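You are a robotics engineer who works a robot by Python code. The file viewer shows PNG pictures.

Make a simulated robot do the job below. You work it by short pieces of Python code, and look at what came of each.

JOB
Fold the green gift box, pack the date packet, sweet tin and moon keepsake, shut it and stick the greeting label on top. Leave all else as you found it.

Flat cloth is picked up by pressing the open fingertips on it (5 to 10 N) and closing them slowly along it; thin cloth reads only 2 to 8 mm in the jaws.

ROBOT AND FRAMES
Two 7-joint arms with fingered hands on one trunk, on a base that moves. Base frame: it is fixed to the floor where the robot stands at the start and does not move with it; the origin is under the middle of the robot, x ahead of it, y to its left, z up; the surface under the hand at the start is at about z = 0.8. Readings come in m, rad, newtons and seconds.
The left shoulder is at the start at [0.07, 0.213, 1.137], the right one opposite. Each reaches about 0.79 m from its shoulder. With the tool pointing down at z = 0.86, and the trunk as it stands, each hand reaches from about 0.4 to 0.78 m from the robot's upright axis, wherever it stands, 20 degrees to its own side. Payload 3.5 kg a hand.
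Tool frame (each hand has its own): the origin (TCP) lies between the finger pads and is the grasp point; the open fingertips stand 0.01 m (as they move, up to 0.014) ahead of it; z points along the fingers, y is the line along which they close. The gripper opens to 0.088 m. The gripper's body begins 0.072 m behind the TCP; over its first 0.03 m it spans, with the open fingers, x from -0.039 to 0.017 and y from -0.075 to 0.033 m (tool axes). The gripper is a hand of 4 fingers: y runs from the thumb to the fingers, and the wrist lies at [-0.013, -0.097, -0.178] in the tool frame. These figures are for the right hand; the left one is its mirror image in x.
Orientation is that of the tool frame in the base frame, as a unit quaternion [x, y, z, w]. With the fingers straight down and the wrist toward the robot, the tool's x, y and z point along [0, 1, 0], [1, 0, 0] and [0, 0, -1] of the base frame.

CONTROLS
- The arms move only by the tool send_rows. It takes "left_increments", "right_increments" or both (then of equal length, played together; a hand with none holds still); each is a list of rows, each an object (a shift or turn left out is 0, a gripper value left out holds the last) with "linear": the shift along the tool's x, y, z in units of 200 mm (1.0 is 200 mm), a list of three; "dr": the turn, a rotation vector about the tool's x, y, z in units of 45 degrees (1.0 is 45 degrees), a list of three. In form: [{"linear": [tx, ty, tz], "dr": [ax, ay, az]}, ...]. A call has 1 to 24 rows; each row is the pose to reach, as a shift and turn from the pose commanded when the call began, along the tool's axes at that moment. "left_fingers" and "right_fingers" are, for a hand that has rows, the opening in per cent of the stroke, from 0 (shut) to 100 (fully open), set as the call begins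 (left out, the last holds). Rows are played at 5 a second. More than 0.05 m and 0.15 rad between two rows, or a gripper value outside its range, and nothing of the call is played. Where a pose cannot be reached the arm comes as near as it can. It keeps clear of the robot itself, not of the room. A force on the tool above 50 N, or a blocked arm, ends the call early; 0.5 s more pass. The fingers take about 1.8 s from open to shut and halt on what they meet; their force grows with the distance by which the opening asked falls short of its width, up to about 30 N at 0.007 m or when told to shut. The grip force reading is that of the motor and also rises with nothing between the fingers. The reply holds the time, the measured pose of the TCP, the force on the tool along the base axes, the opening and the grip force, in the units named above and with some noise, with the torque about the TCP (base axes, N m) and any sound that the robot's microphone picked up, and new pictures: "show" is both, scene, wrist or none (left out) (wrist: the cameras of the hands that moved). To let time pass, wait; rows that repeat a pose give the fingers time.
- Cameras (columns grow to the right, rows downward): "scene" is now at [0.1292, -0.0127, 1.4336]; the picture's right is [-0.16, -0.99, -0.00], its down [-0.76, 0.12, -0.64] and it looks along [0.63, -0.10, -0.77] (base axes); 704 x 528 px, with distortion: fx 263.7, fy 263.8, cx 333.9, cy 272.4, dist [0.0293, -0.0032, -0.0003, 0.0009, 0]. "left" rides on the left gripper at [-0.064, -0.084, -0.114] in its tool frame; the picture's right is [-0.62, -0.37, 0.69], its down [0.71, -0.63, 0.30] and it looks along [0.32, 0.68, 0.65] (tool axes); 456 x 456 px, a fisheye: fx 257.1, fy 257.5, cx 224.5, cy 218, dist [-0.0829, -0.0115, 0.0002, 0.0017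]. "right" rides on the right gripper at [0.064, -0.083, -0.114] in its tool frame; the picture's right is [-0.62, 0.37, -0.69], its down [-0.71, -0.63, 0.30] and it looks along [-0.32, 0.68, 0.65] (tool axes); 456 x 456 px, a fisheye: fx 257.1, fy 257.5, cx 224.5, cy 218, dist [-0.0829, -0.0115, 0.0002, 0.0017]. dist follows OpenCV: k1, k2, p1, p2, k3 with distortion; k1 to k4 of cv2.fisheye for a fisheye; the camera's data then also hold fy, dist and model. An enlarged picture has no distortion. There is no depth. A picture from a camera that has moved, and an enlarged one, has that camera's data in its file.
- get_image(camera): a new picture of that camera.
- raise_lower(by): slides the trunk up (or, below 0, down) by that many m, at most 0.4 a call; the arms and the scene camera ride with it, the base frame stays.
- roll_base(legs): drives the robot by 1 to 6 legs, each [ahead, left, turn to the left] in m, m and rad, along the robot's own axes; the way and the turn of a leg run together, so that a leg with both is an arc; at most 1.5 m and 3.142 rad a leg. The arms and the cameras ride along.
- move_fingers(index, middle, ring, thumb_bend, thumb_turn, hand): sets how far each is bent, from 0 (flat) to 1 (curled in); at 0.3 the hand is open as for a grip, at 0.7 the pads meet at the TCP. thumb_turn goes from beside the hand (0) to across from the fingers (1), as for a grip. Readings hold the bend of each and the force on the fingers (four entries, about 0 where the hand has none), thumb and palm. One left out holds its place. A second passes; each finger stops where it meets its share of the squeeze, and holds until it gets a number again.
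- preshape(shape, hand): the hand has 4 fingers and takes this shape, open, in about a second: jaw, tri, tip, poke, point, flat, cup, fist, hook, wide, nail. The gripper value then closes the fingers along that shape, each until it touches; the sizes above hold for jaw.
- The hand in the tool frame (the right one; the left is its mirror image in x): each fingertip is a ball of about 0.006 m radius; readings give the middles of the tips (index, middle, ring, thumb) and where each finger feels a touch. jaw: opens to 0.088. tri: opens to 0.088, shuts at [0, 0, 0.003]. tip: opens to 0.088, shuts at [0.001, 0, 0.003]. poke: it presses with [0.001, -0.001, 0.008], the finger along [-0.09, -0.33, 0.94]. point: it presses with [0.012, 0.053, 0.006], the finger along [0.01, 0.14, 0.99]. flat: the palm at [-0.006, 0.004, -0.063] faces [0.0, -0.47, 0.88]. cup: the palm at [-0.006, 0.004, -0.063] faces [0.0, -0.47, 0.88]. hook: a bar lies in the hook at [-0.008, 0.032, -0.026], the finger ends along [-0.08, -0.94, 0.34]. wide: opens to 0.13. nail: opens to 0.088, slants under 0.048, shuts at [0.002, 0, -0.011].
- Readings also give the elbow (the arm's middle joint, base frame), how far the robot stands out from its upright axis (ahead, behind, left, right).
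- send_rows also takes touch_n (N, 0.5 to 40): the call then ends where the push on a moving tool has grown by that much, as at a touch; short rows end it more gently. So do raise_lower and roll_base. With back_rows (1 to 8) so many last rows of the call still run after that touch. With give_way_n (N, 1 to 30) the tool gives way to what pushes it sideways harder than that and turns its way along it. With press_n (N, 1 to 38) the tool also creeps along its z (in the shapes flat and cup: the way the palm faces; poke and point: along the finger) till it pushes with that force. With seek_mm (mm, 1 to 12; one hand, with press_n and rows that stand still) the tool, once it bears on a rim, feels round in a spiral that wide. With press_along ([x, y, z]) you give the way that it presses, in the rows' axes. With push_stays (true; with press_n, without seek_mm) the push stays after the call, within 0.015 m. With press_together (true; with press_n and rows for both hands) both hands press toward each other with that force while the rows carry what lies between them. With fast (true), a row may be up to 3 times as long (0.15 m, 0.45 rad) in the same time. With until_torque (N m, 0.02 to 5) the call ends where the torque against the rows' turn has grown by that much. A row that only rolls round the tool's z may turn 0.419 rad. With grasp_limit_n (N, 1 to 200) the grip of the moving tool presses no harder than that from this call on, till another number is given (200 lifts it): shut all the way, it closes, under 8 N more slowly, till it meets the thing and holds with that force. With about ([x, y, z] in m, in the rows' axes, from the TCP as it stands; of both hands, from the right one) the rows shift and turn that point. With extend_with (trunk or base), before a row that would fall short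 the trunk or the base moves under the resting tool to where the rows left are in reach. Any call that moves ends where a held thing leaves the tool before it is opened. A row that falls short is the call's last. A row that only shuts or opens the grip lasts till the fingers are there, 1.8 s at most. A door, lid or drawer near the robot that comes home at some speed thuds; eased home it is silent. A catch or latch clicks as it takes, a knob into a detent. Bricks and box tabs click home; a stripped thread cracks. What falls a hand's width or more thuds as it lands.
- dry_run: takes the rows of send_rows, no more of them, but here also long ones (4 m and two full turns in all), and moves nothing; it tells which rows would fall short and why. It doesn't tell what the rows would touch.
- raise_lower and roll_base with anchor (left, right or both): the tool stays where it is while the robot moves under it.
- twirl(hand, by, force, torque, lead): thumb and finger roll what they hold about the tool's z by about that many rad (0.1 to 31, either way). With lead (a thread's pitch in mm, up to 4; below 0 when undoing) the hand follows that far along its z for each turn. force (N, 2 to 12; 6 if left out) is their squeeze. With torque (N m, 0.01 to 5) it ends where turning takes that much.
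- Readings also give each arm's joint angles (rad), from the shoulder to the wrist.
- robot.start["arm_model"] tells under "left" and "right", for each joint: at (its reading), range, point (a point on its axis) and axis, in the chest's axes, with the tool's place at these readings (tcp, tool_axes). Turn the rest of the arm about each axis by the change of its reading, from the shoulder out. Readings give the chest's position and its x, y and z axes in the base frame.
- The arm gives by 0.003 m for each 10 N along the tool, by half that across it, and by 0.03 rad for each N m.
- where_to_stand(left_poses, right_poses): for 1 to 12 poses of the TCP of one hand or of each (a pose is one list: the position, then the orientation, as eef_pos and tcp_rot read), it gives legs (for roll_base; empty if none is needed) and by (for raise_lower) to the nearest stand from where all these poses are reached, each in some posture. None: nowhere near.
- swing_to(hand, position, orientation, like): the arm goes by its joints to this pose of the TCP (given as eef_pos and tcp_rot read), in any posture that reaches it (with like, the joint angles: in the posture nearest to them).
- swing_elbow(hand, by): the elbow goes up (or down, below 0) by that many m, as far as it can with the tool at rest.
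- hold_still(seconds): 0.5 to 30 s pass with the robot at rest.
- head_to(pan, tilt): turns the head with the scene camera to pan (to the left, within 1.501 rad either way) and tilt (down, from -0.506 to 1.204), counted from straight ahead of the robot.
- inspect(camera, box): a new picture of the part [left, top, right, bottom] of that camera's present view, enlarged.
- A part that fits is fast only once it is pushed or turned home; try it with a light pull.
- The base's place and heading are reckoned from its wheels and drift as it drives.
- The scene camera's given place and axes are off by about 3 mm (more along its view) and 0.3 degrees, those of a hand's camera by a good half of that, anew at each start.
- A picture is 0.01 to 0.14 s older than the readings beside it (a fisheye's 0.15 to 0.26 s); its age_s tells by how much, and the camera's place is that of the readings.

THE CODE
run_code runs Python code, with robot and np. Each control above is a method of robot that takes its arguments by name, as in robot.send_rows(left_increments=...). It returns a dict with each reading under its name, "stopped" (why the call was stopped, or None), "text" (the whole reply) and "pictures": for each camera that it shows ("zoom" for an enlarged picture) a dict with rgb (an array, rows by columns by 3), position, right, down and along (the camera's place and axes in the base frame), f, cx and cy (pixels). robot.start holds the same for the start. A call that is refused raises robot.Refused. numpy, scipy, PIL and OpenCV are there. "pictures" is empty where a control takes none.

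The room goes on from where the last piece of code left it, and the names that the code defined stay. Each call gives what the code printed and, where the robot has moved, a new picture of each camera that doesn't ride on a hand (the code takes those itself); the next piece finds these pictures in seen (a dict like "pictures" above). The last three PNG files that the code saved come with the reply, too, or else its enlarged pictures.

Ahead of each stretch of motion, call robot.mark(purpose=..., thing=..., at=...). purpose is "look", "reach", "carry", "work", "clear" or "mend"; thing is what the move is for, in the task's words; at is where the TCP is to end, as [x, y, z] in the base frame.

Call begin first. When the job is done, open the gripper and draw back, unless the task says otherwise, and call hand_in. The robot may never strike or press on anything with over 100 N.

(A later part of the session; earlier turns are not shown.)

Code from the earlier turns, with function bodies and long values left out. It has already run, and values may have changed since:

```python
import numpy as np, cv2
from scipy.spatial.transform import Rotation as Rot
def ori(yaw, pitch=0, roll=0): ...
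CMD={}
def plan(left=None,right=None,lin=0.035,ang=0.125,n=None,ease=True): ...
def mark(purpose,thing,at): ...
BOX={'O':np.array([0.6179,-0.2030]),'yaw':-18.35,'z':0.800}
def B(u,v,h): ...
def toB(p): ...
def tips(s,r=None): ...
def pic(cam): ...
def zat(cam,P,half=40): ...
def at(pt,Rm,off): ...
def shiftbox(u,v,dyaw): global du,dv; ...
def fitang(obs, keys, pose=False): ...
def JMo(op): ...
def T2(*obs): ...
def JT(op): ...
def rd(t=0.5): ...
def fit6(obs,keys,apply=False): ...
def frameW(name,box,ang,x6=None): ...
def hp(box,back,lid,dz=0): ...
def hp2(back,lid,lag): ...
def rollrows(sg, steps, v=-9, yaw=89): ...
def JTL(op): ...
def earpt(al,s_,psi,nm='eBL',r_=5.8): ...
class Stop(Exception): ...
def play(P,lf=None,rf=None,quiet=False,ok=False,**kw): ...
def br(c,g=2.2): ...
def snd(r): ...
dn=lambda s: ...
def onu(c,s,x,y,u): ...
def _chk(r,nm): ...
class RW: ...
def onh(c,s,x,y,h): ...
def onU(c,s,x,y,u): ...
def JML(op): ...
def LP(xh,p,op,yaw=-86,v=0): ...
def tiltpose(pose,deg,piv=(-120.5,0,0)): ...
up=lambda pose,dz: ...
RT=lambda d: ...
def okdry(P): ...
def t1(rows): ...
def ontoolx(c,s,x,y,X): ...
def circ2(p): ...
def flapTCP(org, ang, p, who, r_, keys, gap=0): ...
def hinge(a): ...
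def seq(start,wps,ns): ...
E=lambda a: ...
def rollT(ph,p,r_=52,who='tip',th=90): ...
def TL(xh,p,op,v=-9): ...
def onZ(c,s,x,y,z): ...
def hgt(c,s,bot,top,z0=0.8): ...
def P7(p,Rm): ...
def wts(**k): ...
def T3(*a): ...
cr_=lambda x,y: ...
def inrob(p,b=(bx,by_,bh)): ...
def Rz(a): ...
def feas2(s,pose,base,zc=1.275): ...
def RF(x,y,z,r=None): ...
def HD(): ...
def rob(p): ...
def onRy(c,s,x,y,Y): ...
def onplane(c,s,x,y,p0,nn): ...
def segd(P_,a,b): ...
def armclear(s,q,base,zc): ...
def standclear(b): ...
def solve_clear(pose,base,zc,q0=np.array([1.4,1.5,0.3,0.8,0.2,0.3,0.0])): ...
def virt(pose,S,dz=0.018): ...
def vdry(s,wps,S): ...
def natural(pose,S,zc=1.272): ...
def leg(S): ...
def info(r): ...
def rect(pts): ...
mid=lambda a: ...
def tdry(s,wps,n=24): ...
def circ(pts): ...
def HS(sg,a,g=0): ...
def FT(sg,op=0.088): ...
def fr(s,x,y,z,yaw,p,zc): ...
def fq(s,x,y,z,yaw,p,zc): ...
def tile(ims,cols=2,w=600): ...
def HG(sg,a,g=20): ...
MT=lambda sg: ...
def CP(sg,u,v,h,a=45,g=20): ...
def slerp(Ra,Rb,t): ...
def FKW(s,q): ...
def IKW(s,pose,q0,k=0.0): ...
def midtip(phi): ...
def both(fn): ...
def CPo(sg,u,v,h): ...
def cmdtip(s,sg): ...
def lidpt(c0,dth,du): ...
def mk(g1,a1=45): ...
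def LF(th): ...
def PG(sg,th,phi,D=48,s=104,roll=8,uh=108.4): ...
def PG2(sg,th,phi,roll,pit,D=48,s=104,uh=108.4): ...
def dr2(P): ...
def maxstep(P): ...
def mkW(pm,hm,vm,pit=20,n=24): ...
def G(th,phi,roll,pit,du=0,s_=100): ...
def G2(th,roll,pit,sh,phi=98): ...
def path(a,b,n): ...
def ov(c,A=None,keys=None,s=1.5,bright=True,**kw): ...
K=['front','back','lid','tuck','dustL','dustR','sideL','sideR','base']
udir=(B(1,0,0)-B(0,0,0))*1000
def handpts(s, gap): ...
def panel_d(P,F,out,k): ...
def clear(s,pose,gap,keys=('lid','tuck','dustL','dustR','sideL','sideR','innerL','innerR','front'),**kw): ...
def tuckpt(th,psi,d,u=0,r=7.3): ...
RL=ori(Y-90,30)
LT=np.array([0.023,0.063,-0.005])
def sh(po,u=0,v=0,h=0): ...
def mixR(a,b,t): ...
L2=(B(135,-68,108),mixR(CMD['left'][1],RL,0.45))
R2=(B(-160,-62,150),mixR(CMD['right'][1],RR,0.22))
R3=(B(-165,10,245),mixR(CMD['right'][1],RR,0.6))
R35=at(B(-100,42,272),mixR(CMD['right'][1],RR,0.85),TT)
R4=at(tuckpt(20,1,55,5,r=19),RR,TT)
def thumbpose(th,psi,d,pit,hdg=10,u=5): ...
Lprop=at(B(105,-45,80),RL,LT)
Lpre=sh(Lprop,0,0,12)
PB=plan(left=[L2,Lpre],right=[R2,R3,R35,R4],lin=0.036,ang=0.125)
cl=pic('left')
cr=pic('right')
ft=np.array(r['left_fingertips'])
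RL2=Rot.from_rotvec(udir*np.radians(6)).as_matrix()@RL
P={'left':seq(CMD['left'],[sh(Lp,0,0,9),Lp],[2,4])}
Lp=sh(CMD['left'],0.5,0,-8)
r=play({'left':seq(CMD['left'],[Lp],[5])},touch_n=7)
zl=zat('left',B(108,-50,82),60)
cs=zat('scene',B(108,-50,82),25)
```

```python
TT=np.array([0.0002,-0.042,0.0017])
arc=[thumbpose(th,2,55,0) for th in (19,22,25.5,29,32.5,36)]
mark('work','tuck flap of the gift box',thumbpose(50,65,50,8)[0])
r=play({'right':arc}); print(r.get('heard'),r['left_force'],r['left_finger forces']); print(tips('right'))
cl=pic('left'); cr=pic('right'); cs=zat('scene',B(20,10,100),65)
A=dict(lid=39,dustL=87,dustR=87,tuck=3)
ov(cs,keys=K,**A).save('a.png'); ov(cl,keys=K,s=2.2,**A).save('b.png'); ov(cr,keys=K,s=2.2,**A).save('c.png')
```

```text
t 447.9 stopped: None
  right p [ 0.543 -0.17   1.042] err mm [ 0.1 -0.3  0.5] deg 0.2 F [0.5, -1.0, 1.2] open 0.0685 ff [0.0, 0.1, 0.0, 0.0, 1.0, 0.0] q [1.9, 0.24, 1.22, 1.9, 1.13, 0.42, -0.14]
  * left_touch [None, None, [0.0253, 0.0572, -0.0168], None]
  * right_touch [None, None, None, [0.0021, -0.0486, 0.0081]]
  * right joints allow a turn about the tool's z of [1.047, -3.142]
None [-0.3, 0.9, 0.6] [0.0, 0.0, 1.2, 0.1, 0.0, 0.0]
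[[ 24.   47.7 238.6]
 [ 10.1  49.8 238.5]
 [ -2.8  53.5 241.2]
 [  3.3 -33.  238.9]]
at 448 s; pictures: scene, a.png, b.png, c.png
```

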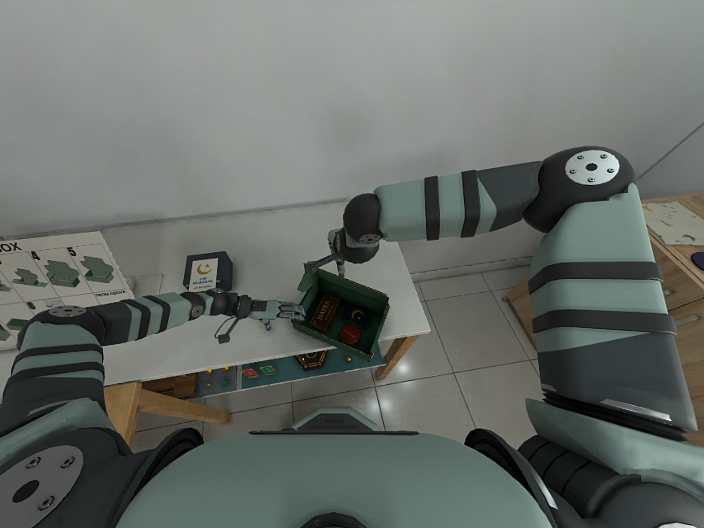

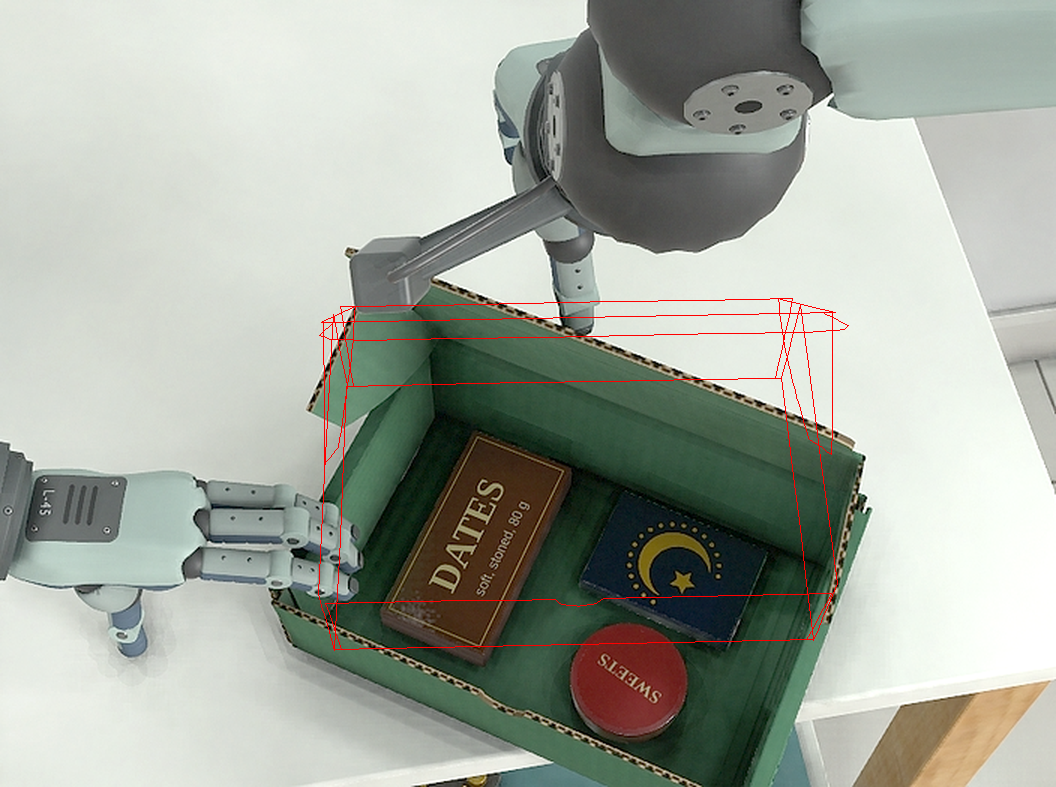

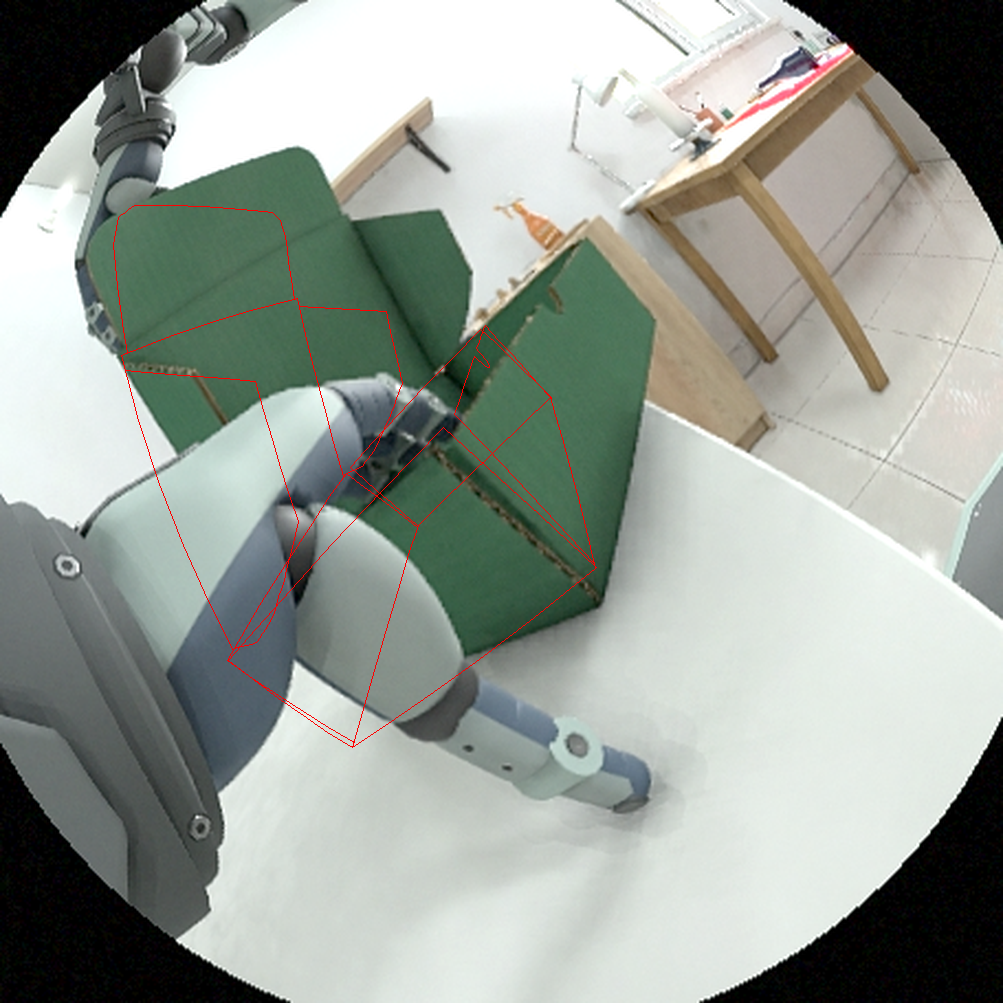

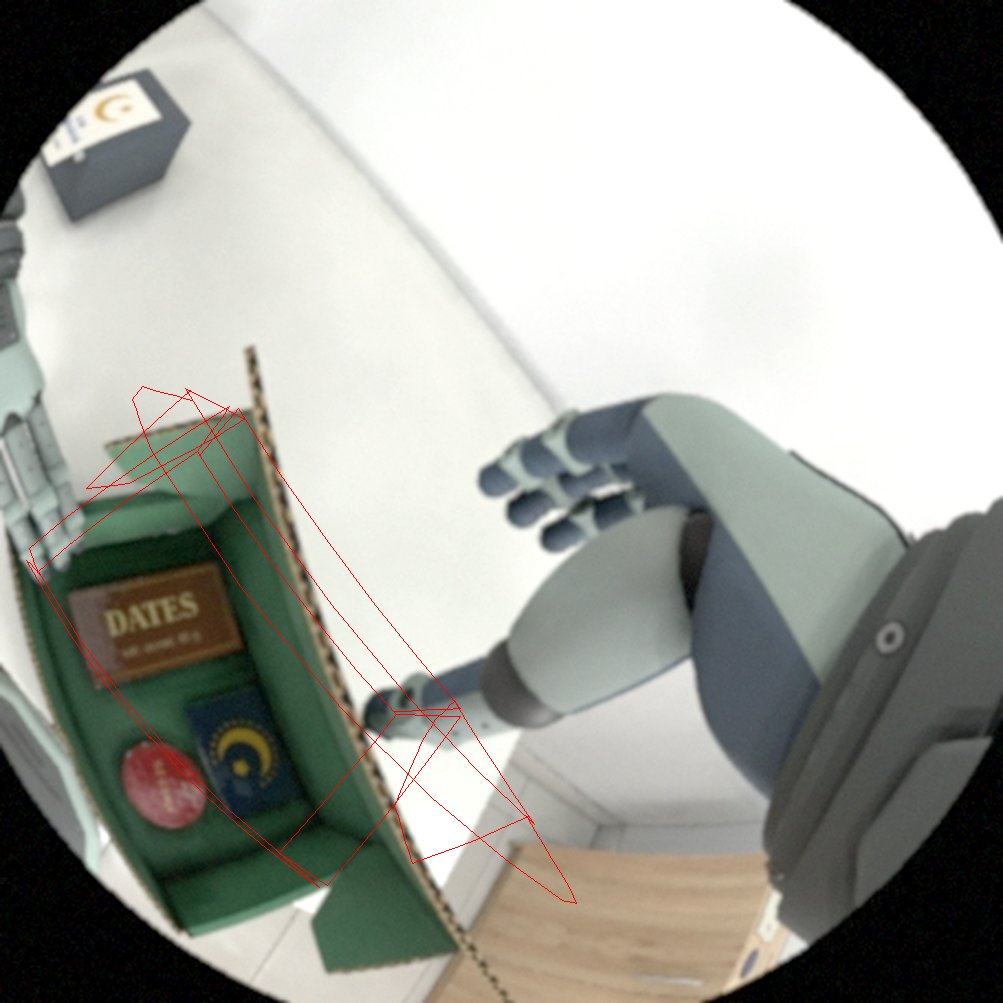

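```python
obs=[(cs,1.5,276,601,'front',115.5,73),(cs,1.5,864,459,'lid',-108,145),(cs,1.5,311,409,'dustL',117,64),(cs,1.5,293,645,'base',119,-75),(cs,1.5,505,706,'front',0,62),
(cl,2.2,600,606,'base',119,-75),(cl,2.2,655,320,'base',-119,-75),(cl,2.2,588,238,'front',-115.5,73),(cl,2.2,440,210,'dustR',117,64),(cl,2.2,472,272,'dustR',62,64),
(cr,2.2,326,971,'dustR',117,64),(cr,2.2,311,920,'dustR',62,64),(cr,2.2,107,444,'dustL',117,64),(cr,2.2,183,933,'front',-115.5,73)]
BOX1=dict(O=BOX['O'].copy(),yaw=BOX['yaw'],z=BOX['z'])
shiftbox(5,-45,-23)
x=fit6(obs,['lid','dustL','dustR'])
fitang(obs,['lid','dustL','dustR'],True)
udir=(B(1,0,0)-B(0,0,0))*1000; vdir=(B(0,1,0)-B(0,0,0))*1000
cs2=zat('scene',B(0,0,50),90)
ov(cs2,keys=K).save('a.png'); ov(cl,keys=K,s=2.2).save('b.png'); ov(cr,keys=K,s=2.2).save('c.png')
```

```text
{'O': array([ 0.49 , -0.162]), 'yaw': np.float64(-39.17986861943531), 'z': 0.8}
shift [-7.  -4.6 -0.4] rot [ 0.3 -0.4  1. ] {'lid': np.float64(26.9), 'dustL': np.float64(82.3), 'dustR': np.float64(82.8)} res [-0.1, 0.3, 1.0, -2.8, -0.6, 2.1, 0.3, -0.2, 2.0, -0.8, -1.0, 0.2, 0.9, 0.5, -1.3, -0.6, 0.0, -2.1, 1.4, 1.9, -0.3, 0.8, -0.6, -0.1, 0.3, -0.5, -2.2, -0.1]
corners [[111.0, 73.0, 2.0], [113.0, -77.0, 1.0], [-125.0, -82.0, -0.0], [-127.0, 68.0, 1.0]]
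{'lid': 27.3, 'dustL': 82.6, 'dustR': 82.7} pose [-7.38 -4.8  -1.16] res mm [-0.1, -0.2, 0.2, -3.0, -0.8, 2.4, 0.6, -0.2, 1.9, -1.2, -1.0, 0.1, 0.3, -0.9, -2.4, -1.6, -0.3, -2.4, 1.1, 1.5, -0.5, 0.8, -0.5, 0.0, 0.3, -0.5, -2.0, 0.4]
{'O': array([ 0.482, -0.165]), 'yaw': np.float64(-40.33809597794967), 'z': 0.8}
at 448 s; pictures: a.png, b.png, c.png
```

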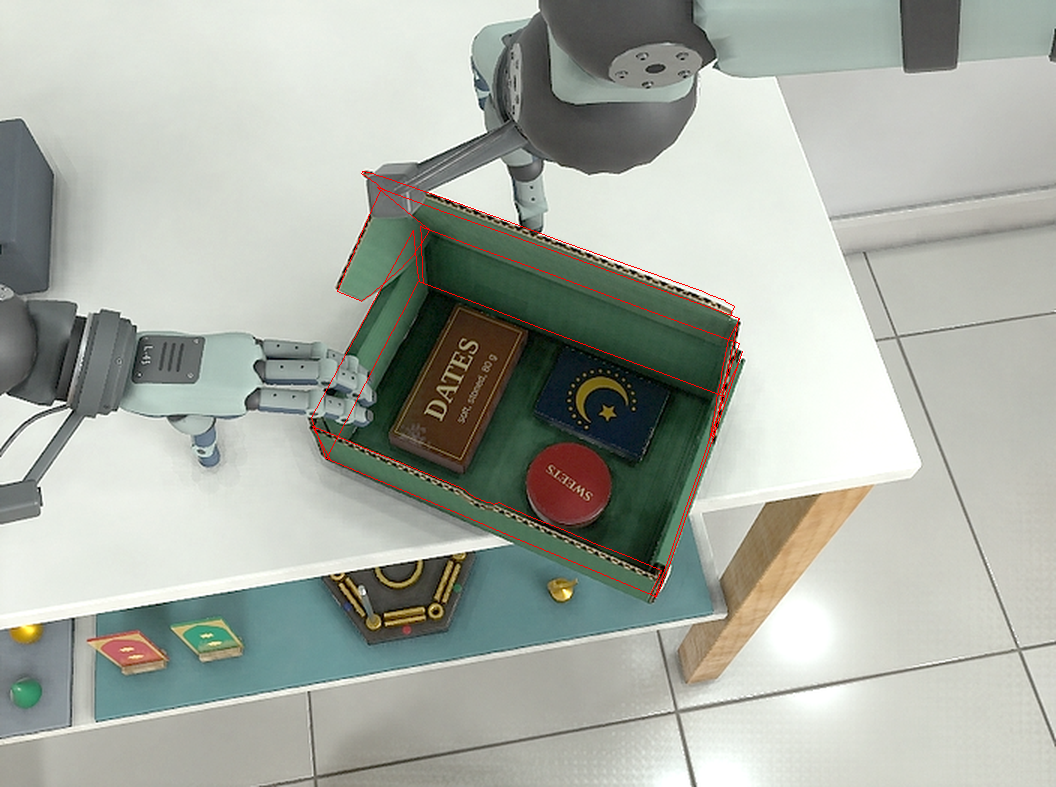

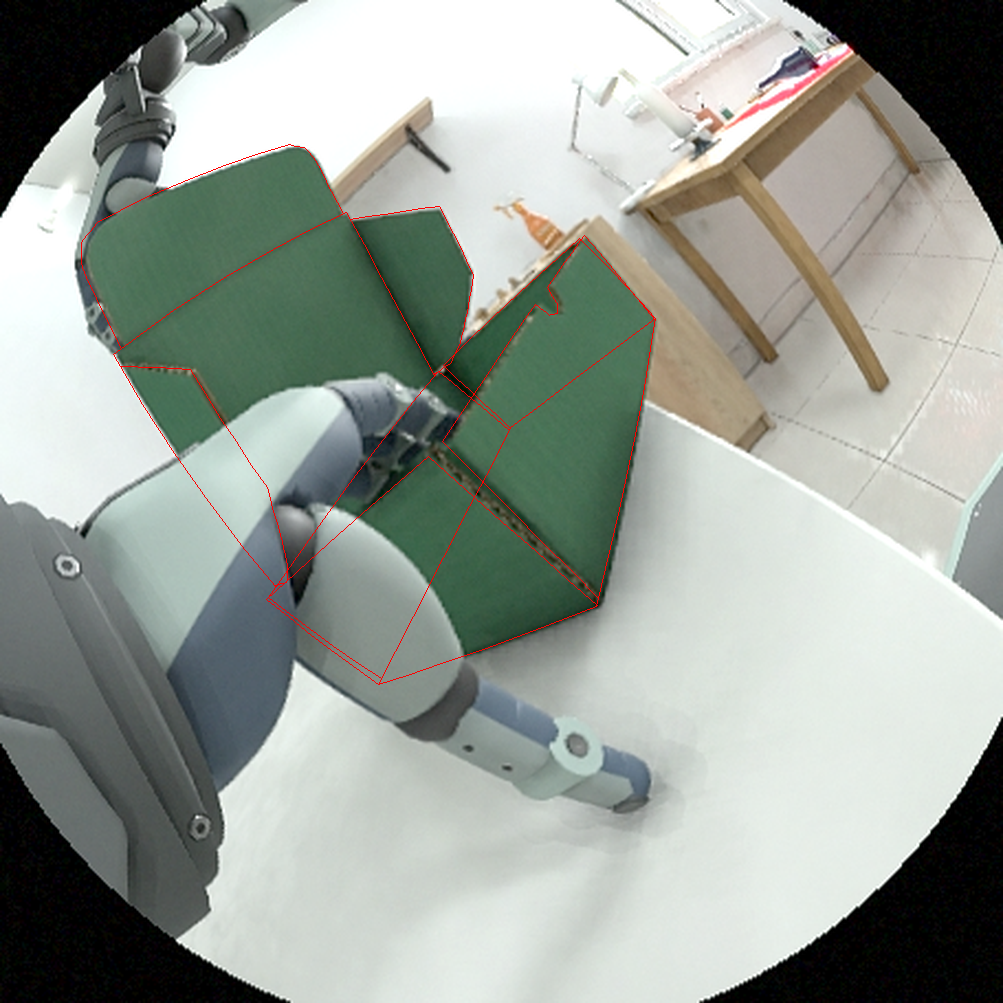

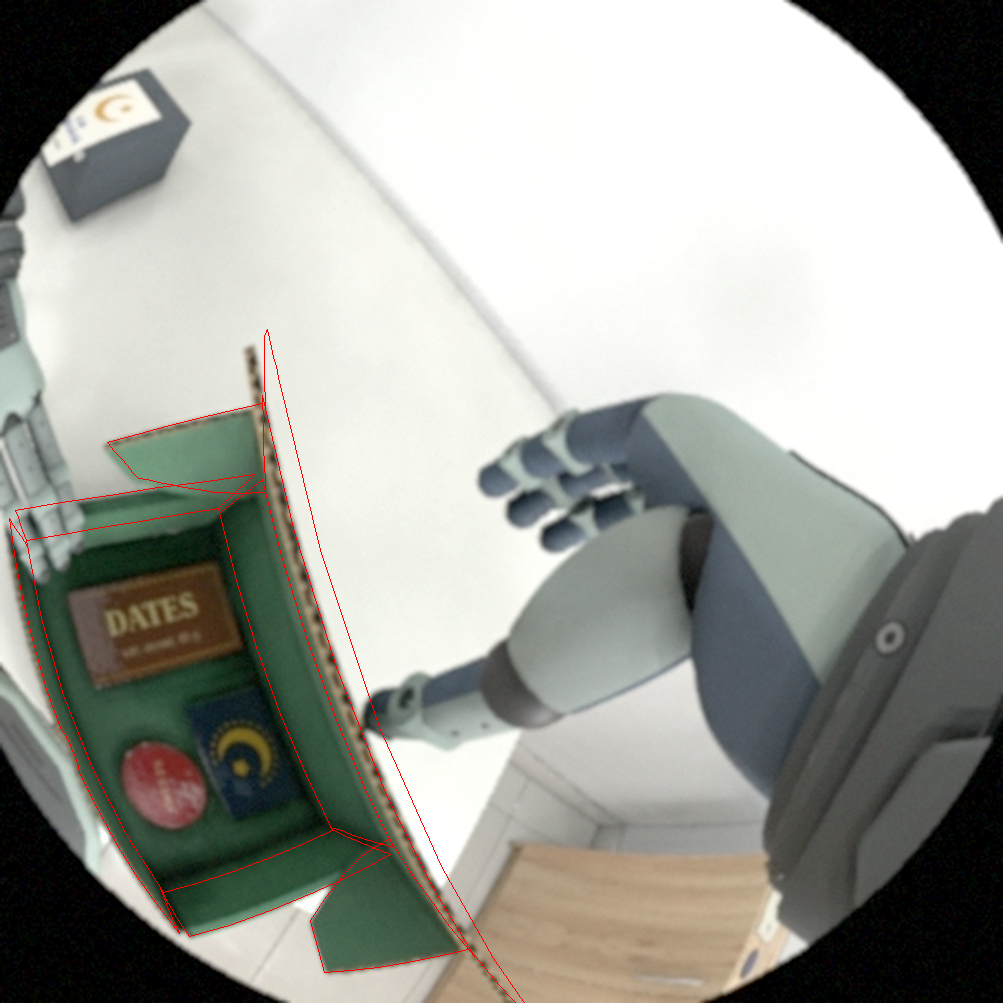

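```python
print(tips('left'),tips('right'))
Y=BOX['yaw']
RP=ori(Y-90,25); LP=(B(115.5,-61,63),RP)
LPa=(B(113,-59,74),mixR(CMD['left'][1],RP,0.6))
Rb=sh(CMD['right'],0,17,6)
PL=seq(CMD['left'],[LPa,LP],[4,3]); PR=seq(CMD['right'],[Rb,Rb],[3,4])
print(dr2({'left':PL,'right':PR}),maxstep({'left':PL}))
for i,po in enumerate(PL):
    for rate in (0.009,0.015):
        g=max(0.126-(i+1)*rate,0.050); print(i,rate,{k:v for k,v in clear('left',po,g).items() if v[0]<9})
print(clear('left',LP,0.022))
for th in (30,35,40,45): print(th,clear('left',LP,0.022,keys=('dustL',),lid=th+4,dustL=88))
for psi in (60,70,80,90,100): print(psi,clear('left',LP,0.022,keys=('tuck',),lid=40,tuck=psi))
```

```text
[[  88.9  -62.1   74. ]
 [  94.   -48.    70.3]
 [ 101.2  -36.5   70.3]
 [ 187.7 -106.9    9.4]] [[ 62.8  81.5 238.6]
 [ 51.   89.1 238.5]
 [ 40.6  97.7 241.2]
 [ 10.8  16.3 238.9]]
every row is in reach [np.float64(0.067)]
0 0.009 {'innerL': (6, 21)}
0 0.015 {'innerL': (3, 21)}
1 0.009 {}
1 0.015 {}
2 0.009 {'dustL': (8, 27)}
2 0.015 {}
3 0.009 {'dustL': (-1, 27)}
3 0.015 {'dustL': (0, 27)}
4 0.009 {'dustL': (1, 28)}
4 0.015 {'dustL': (2, 28)}
5 0.009 {'dustL': (3, 28)}
5 0.015 {'dustL': (3, 28)}
6 0.009 {'dustL': (5, 28), 'front': (7, 0)}
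6 0.015 {'dustL': (5, 28), 'front': (7, 0)}
{'dustL': (6, 28), 'sideL': (-1, 30), 'innerL': (0, 10), 'front': (6, 1)}
30 {'dustL': (-3, 27)}
35 {'dustL': (-7, 27)}
40 {'dustL': (-7, 26)}
45 {'dustL': (-8, 26)}
60 {}
70 {}
80 {}
90 {}
100 {'tuck': (14, 17)}
at 448 s; pictures: scene
```

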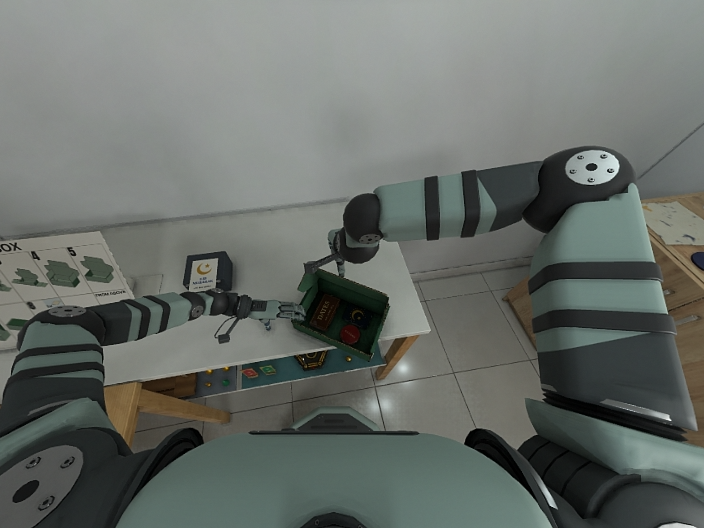

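```python
RP=Rot.from_rotvec(-udir*np.radians(8)).as_matrix()@ori(Y-90,24); LP=(B(115.5,-59,62),RP)
LPa=(B(116,-63,73),mixR(CMD['left'][1],RP,0.7))
PL=seq(CMD['left'],[LPa,LP],[5,3]); PR=seq(CMD['right'],[Rb,Rb],[4,4])
t=dr2({'left':PL,'right':PR}); print(t,maxstep({'left':PL}))
mn=99
for i,po in enumerate(PL):
    for rate in (0.009,0.015):
        g=max(0.126-(i+1)*rate,0.050); c={k:v for k,v in clear('left',po,g).items() if v[0]<9}
        if c: print(i,rate,c)
print(clear('left',LP,0.022))
for th in (28,30,32,35): print(th,clear('left',LP,0.022,keys=('dustL',),lid=th+4,dustL=86))
```

```text
every row is in reach [np.float64(0.069)]
0 0.009 {'innerL': (3, 21), 'front': (8, 1)}
0 0.015 {'sideL': (7, 22), 'innerL': (1, 21), 'front': (7, 1)}
1 0.015 {'innerL': (5, 21), 'front': (6, 1)}
2 0.015 {'front': (6, 0)}
3 0.015 {'front': (7, 0)}
5 0.015 {'front': (8, 0)}
6 0.009 {'front': (8, 0)}
6 0.015 {'front': (8, 0)}
7 0.009 {'front': (6, 1)}
7 0.015 {'front': (6, 1)}
{'dustL': (11, 40), 'sideL': (-1, 30), 'innerL': (0, 10), 'front': (6, 1)}
28 {'dustL': (4, 28)}
30 {'dustL': (1, 28)}
32 {'dustL': (-2, 27)}
35 {'dustL': (-8, 27)}
at 448 s; pictures: scene
```

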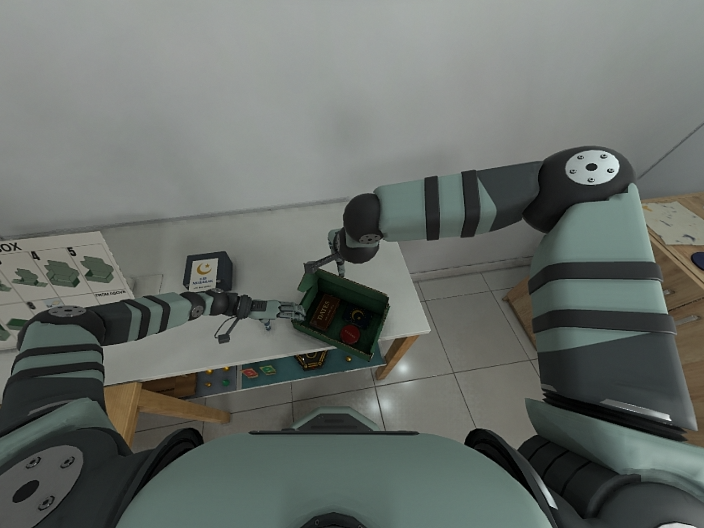

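```python
mark('mend','gift box (take hold of its left wall to turn it back)',LP[0])
r=play({'left':PL,'right':PR},lf=32,rf=100); print(r.get('heard')); print(tips('left'))
cl=pic('left'); cs=zat('scene',B(20,0,60),70)
ov(cs,keys=K,lid=24.5).save('a.png'); ov(cl,keys=K,s=2.2,lid=24.5).save('b.png')
```

```text
t 450.0 stopped: None
  left p [ 0.511 -0.038  0.863] err mm [-0.4 -0.1  1. ] deg 0.3 F [-0.3, 0.5, -0.6] open 0.0456 ff [0.0, 0.0, 0.0, 0.1, 0.1, 0.1] q [1.37, 0.63, 0.89, 1.33, 0.1, -0.93, -2.53]
  right p [ 0.556 -0.182  1.048] err mm [ 0.1 -1.1  1.2] deg 0.3 F [0.7, -1.1, 0.0] open 0.0823 ff [0.0, 0.1, 0.1, 0.0, 0.0, 0.0] q [1.91, 0.26, 1.22, 1.86, 1.1, 0.4, -0.21]
  * left joints allow a turn about the tool's z of [1.745, -6.283]
  * right joints allow a turn about the tool's z of [1.047, -3.316]
None
[[ 90.  -65.5  70.3]
 [ 89.7 -51.   71.8]
 [ 63.1 -40.7  92.9]
 [141.  -57.2  48.4]]
at 450 s; pictures: scene, a.png, b.png
```

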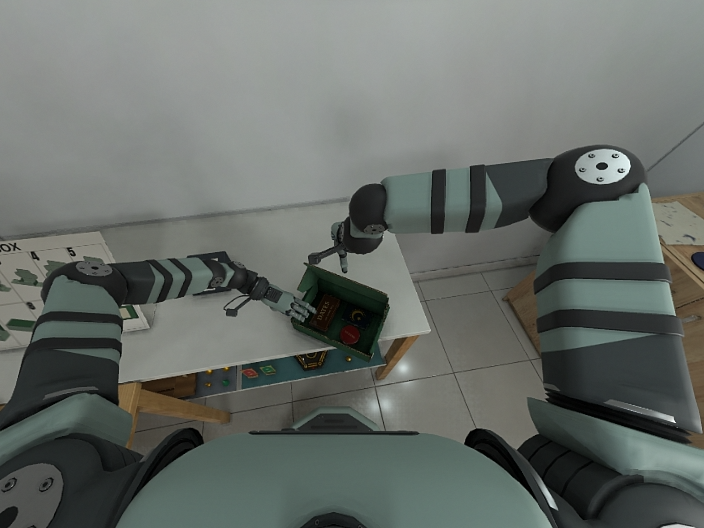

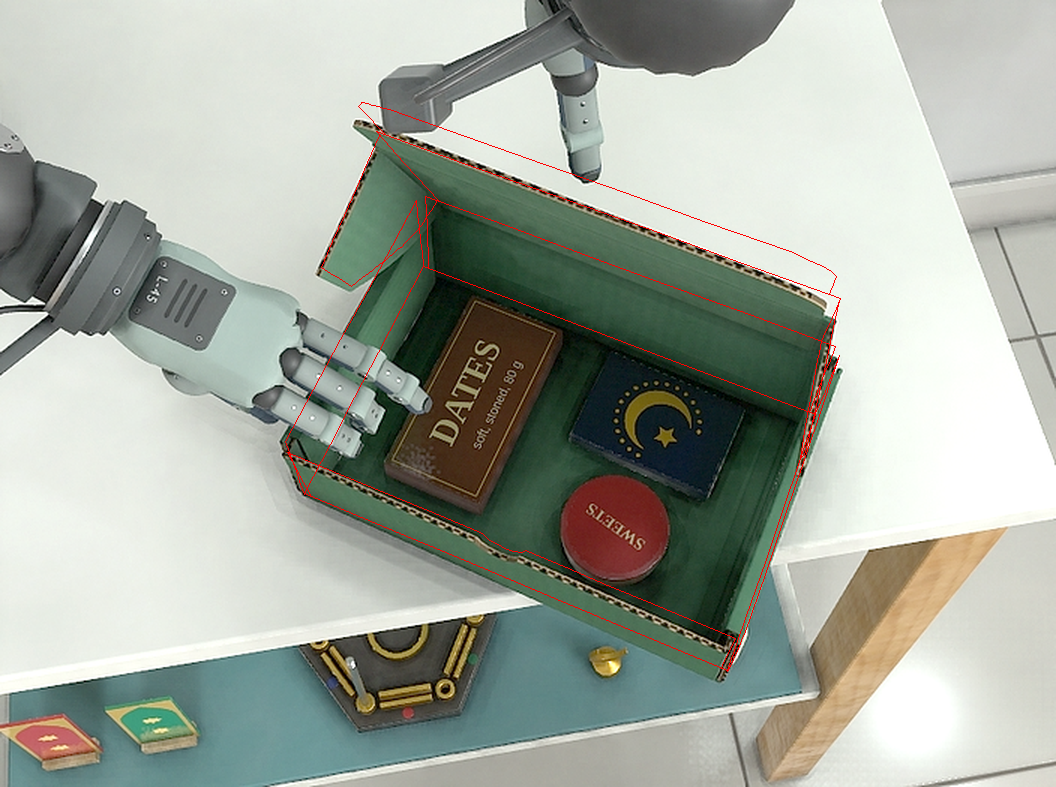

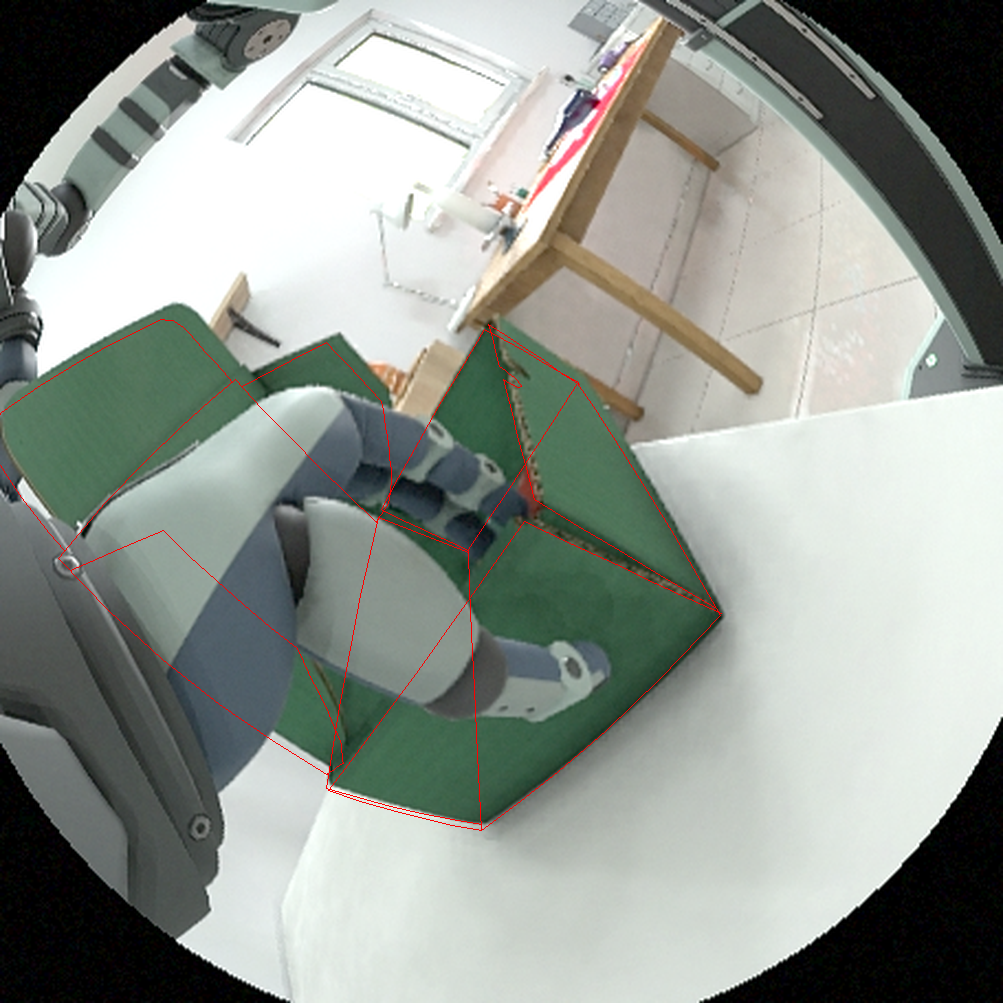

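```python
r=play({'left':[CMD['left']]},lf=0,grasp_limit_n=26); print(r.get('heard'),r['left_bend']); print(tips('left'))
cl=pic('left'); cs=zat('scene',B(20,0,60),70)
ov(cs,keys=K).save('a.png'); ov(cl,keys=K,s=2.2).save('b.png')
```

```text
t 452.6 stopped: None
  left p [ 0.511 -0.038  0.863] err mm [-0.4 -0.1  1.3] deg 0.5 F [0.4, -0.2, 0.4] open 0.0039 ff [15.3, 6.7, 3.4, 0.0, 25.2, 0.1] q [1.37, 0.63, 0.89, 1.33, 0.1, -0.92, -2.53]
  * left_mean force [-0.01, -0.12, 0.23]
  * left_touch [[-0.0046, 0.0028, 0.0019], [0.0079, 0.0024, 0.0023], [0.0246, 0.0038, -0.0006], [-0.0004, -0.0074, 0.0025]]
  * right_mean force [0.16, -0.1, 0.03]
  * left joints allow a turn about the tool's z of [1.745, -6.283]
None [0.7, 0.7, 0.68, 0.64, 1.0]
[[109.1 -64.3  60.8]
 [108.8 -51.2  64.8]
 [107.5 -35.6  67.4]
 [124.  -57.6  57.4]]
at 453 s; pictures: scene, a.png, b.png
```

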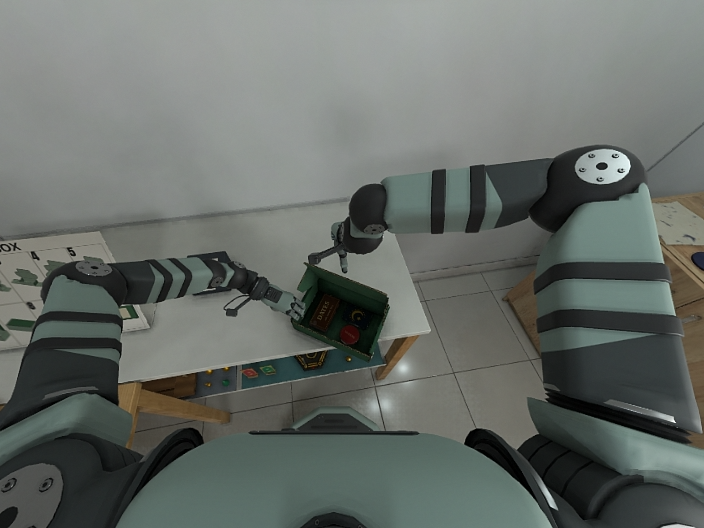

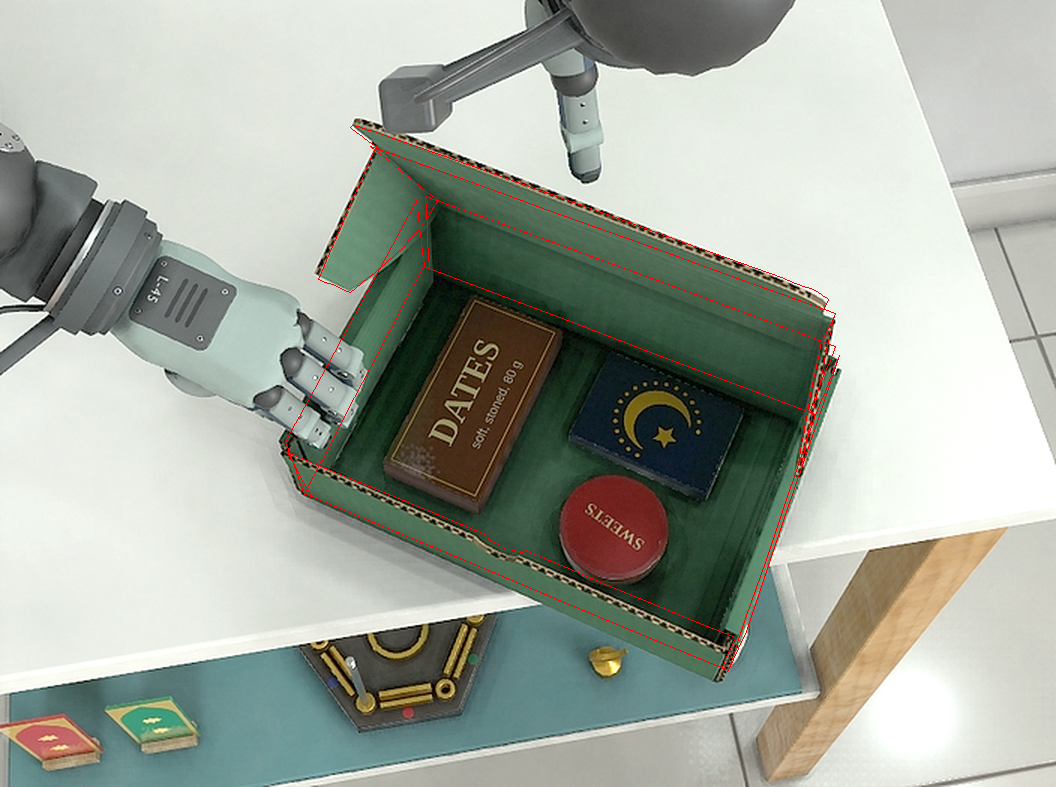

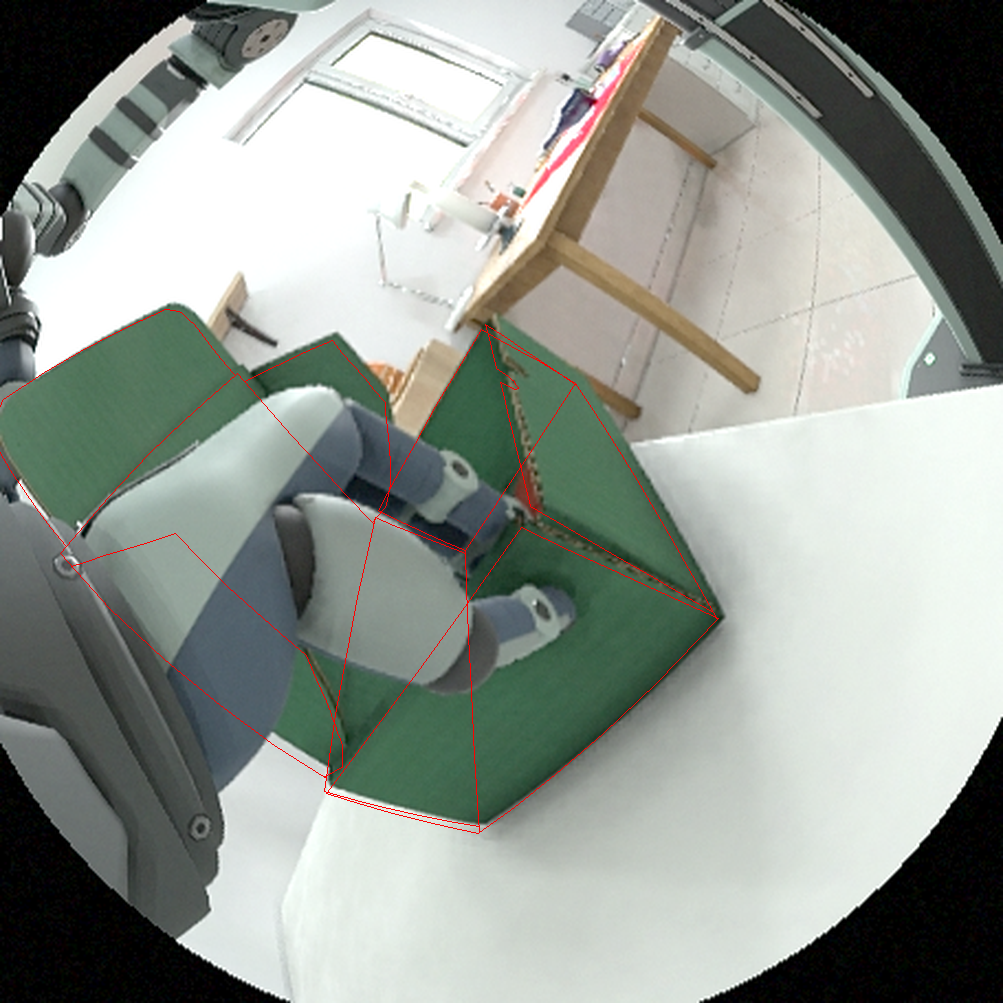

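```python
def setbox(O,yaw):
    global udir,vdir,Y
    BOX['O']=np.array(O,float); BOX['yaw']=yaw; Y=yaw; udir=(B(1,0,0)-B(0,0,0))*1000; vdir=(B(0,1,0)-B(0,0,0))*1000
def rel(po): return (toB(po[0]),Rz(-BOX['yaw'])@po[1])
def unrel(q): return (B(*q[0]),Rz(BOX['yaw'])@q[1])
setbox(B(0,-2,0)[:2],-41.3)
O0,Y0=BOX['O'].copy(),BOX['yaw']; Lq=rel(CMD['left']); Rq0=rel(CMD['right']); pin0=CMD['left'][0].copy()
TT=np.array([0.0,-0.050,0.001])
O1,Y1=np.array([0.565,-0.186]),-15.5
setbox(O1,Y1); pin1=unrel(Lq)[0]; Rq1=rel(at(tuckpt(23,2,55,25,r=19),ori(Y+8,0),TT))
P={'left':[],'right':[]}; n=11
for i in range(1,n+1):
    t=i/n; t=t*t*(3-2*t)*0.6+0.4*t
    yaw=Y0+(Y1-Y0)*t; pin=pin0+(pin1-pin0)*t; setbox([0,0],yaw); setbox((pin-B(*Lq[0]))[:2],yaw)
    P['left'].append(unrel(Lq)); P['right'].append(unrel((Rq0[0]+(Rq1[0]-Rq0[0])*t,mixR(Rq0[1],Rq1[1],t))))
    print(i,clear('right',P['right'][-1],0.1),end=' ')
print(); t=dr2(P); print(t,maxstep(P),pin0,pin1)
if 'every row' in t:
    mark('mend','gift box (turn it back and slide it onto the table)',pin1)
    r=play(P); print(r.get('heard')); print(tips('left'),tips('right'))
    cl=pic('left'); cr=pic('right'); cs=zat('scene',B(20,0,80),70)
    ov(cs,keys=K).save('a.png'); ov(cl,keys=K,s=2.2).save('b.png'); ov(cr,keys=K,s=2.2).save('c.png')
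```

```text
1 {'tuck': (13, 30)} 2 {'tuck': (13, 30)} 3 {'tuck': (12, 30)} 4 {'tuck': (12, 30)} 5 {'tuck': (11, 30)} 6 {'tuck': (11, 30)} 7 {'tuck': (11, 30)} 8 {'tuck': (11, 30)} 9 {'tuck': (12, 30)} 10 {'tuck': (12, 30)} 11 {'tuck': (12, 30)} 
every row is in reach [np.float64(0.053), np.float64(0.003)] [ 0.512 -0.038  0.862] [ 0.539 -0.06   0.862]
t 455.3 stopped: None
  left p [ 0.538 -0.061  0.864] err mm [-1.1 -1.   2. ] deg 0.6 F [-0.5, 0.4, 0.6] open 0.0027 ff [16.8, 6.8, 4.3, 0.0, 28.0, 0.1] q [1.23, 0.79, 1.11, 1.51, 0.03, -0.51, -2.34]
  right p [ 0.639 -0.173  1.068] err mm [1.3 0.5 1.6] deg 0.0 F [0.8, 0.6, 0.0] open 0.0823 ff [0.0, 0.1, 0.0, 0.1, 0.0, 0.0] q [1.9, 0.1, 1.2, 1.42, 1.02, 0.23, -0.41]
  * left_touch [[-0.0051, 0.002, 0.0016], [0.011, 0.0019, 0.0024], [0.023, 0.0034, -0.0004], [-0.0001, -0.0088, 0.0027]]
  * left joints allow a turn about the tool's z of [2.094, -2.443]
  * right joints allow a turn about the tool's z of [0.698, -1.92]
None
[[107.7 -65.1  62.4]
 [107.3 -47.9  65.7]
 [107.5 -37.4  68.8]
 [123.2 -59.1  57.9]] [[ 44.2 116.7 266. ]
 [ 31.6 118.9 264.9]
 [ 17.3 120.3 268.4]
 [ 25.6  18.4 267.1]]
at 455 s; pictures: scene, a.png, b.png, c.png
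```

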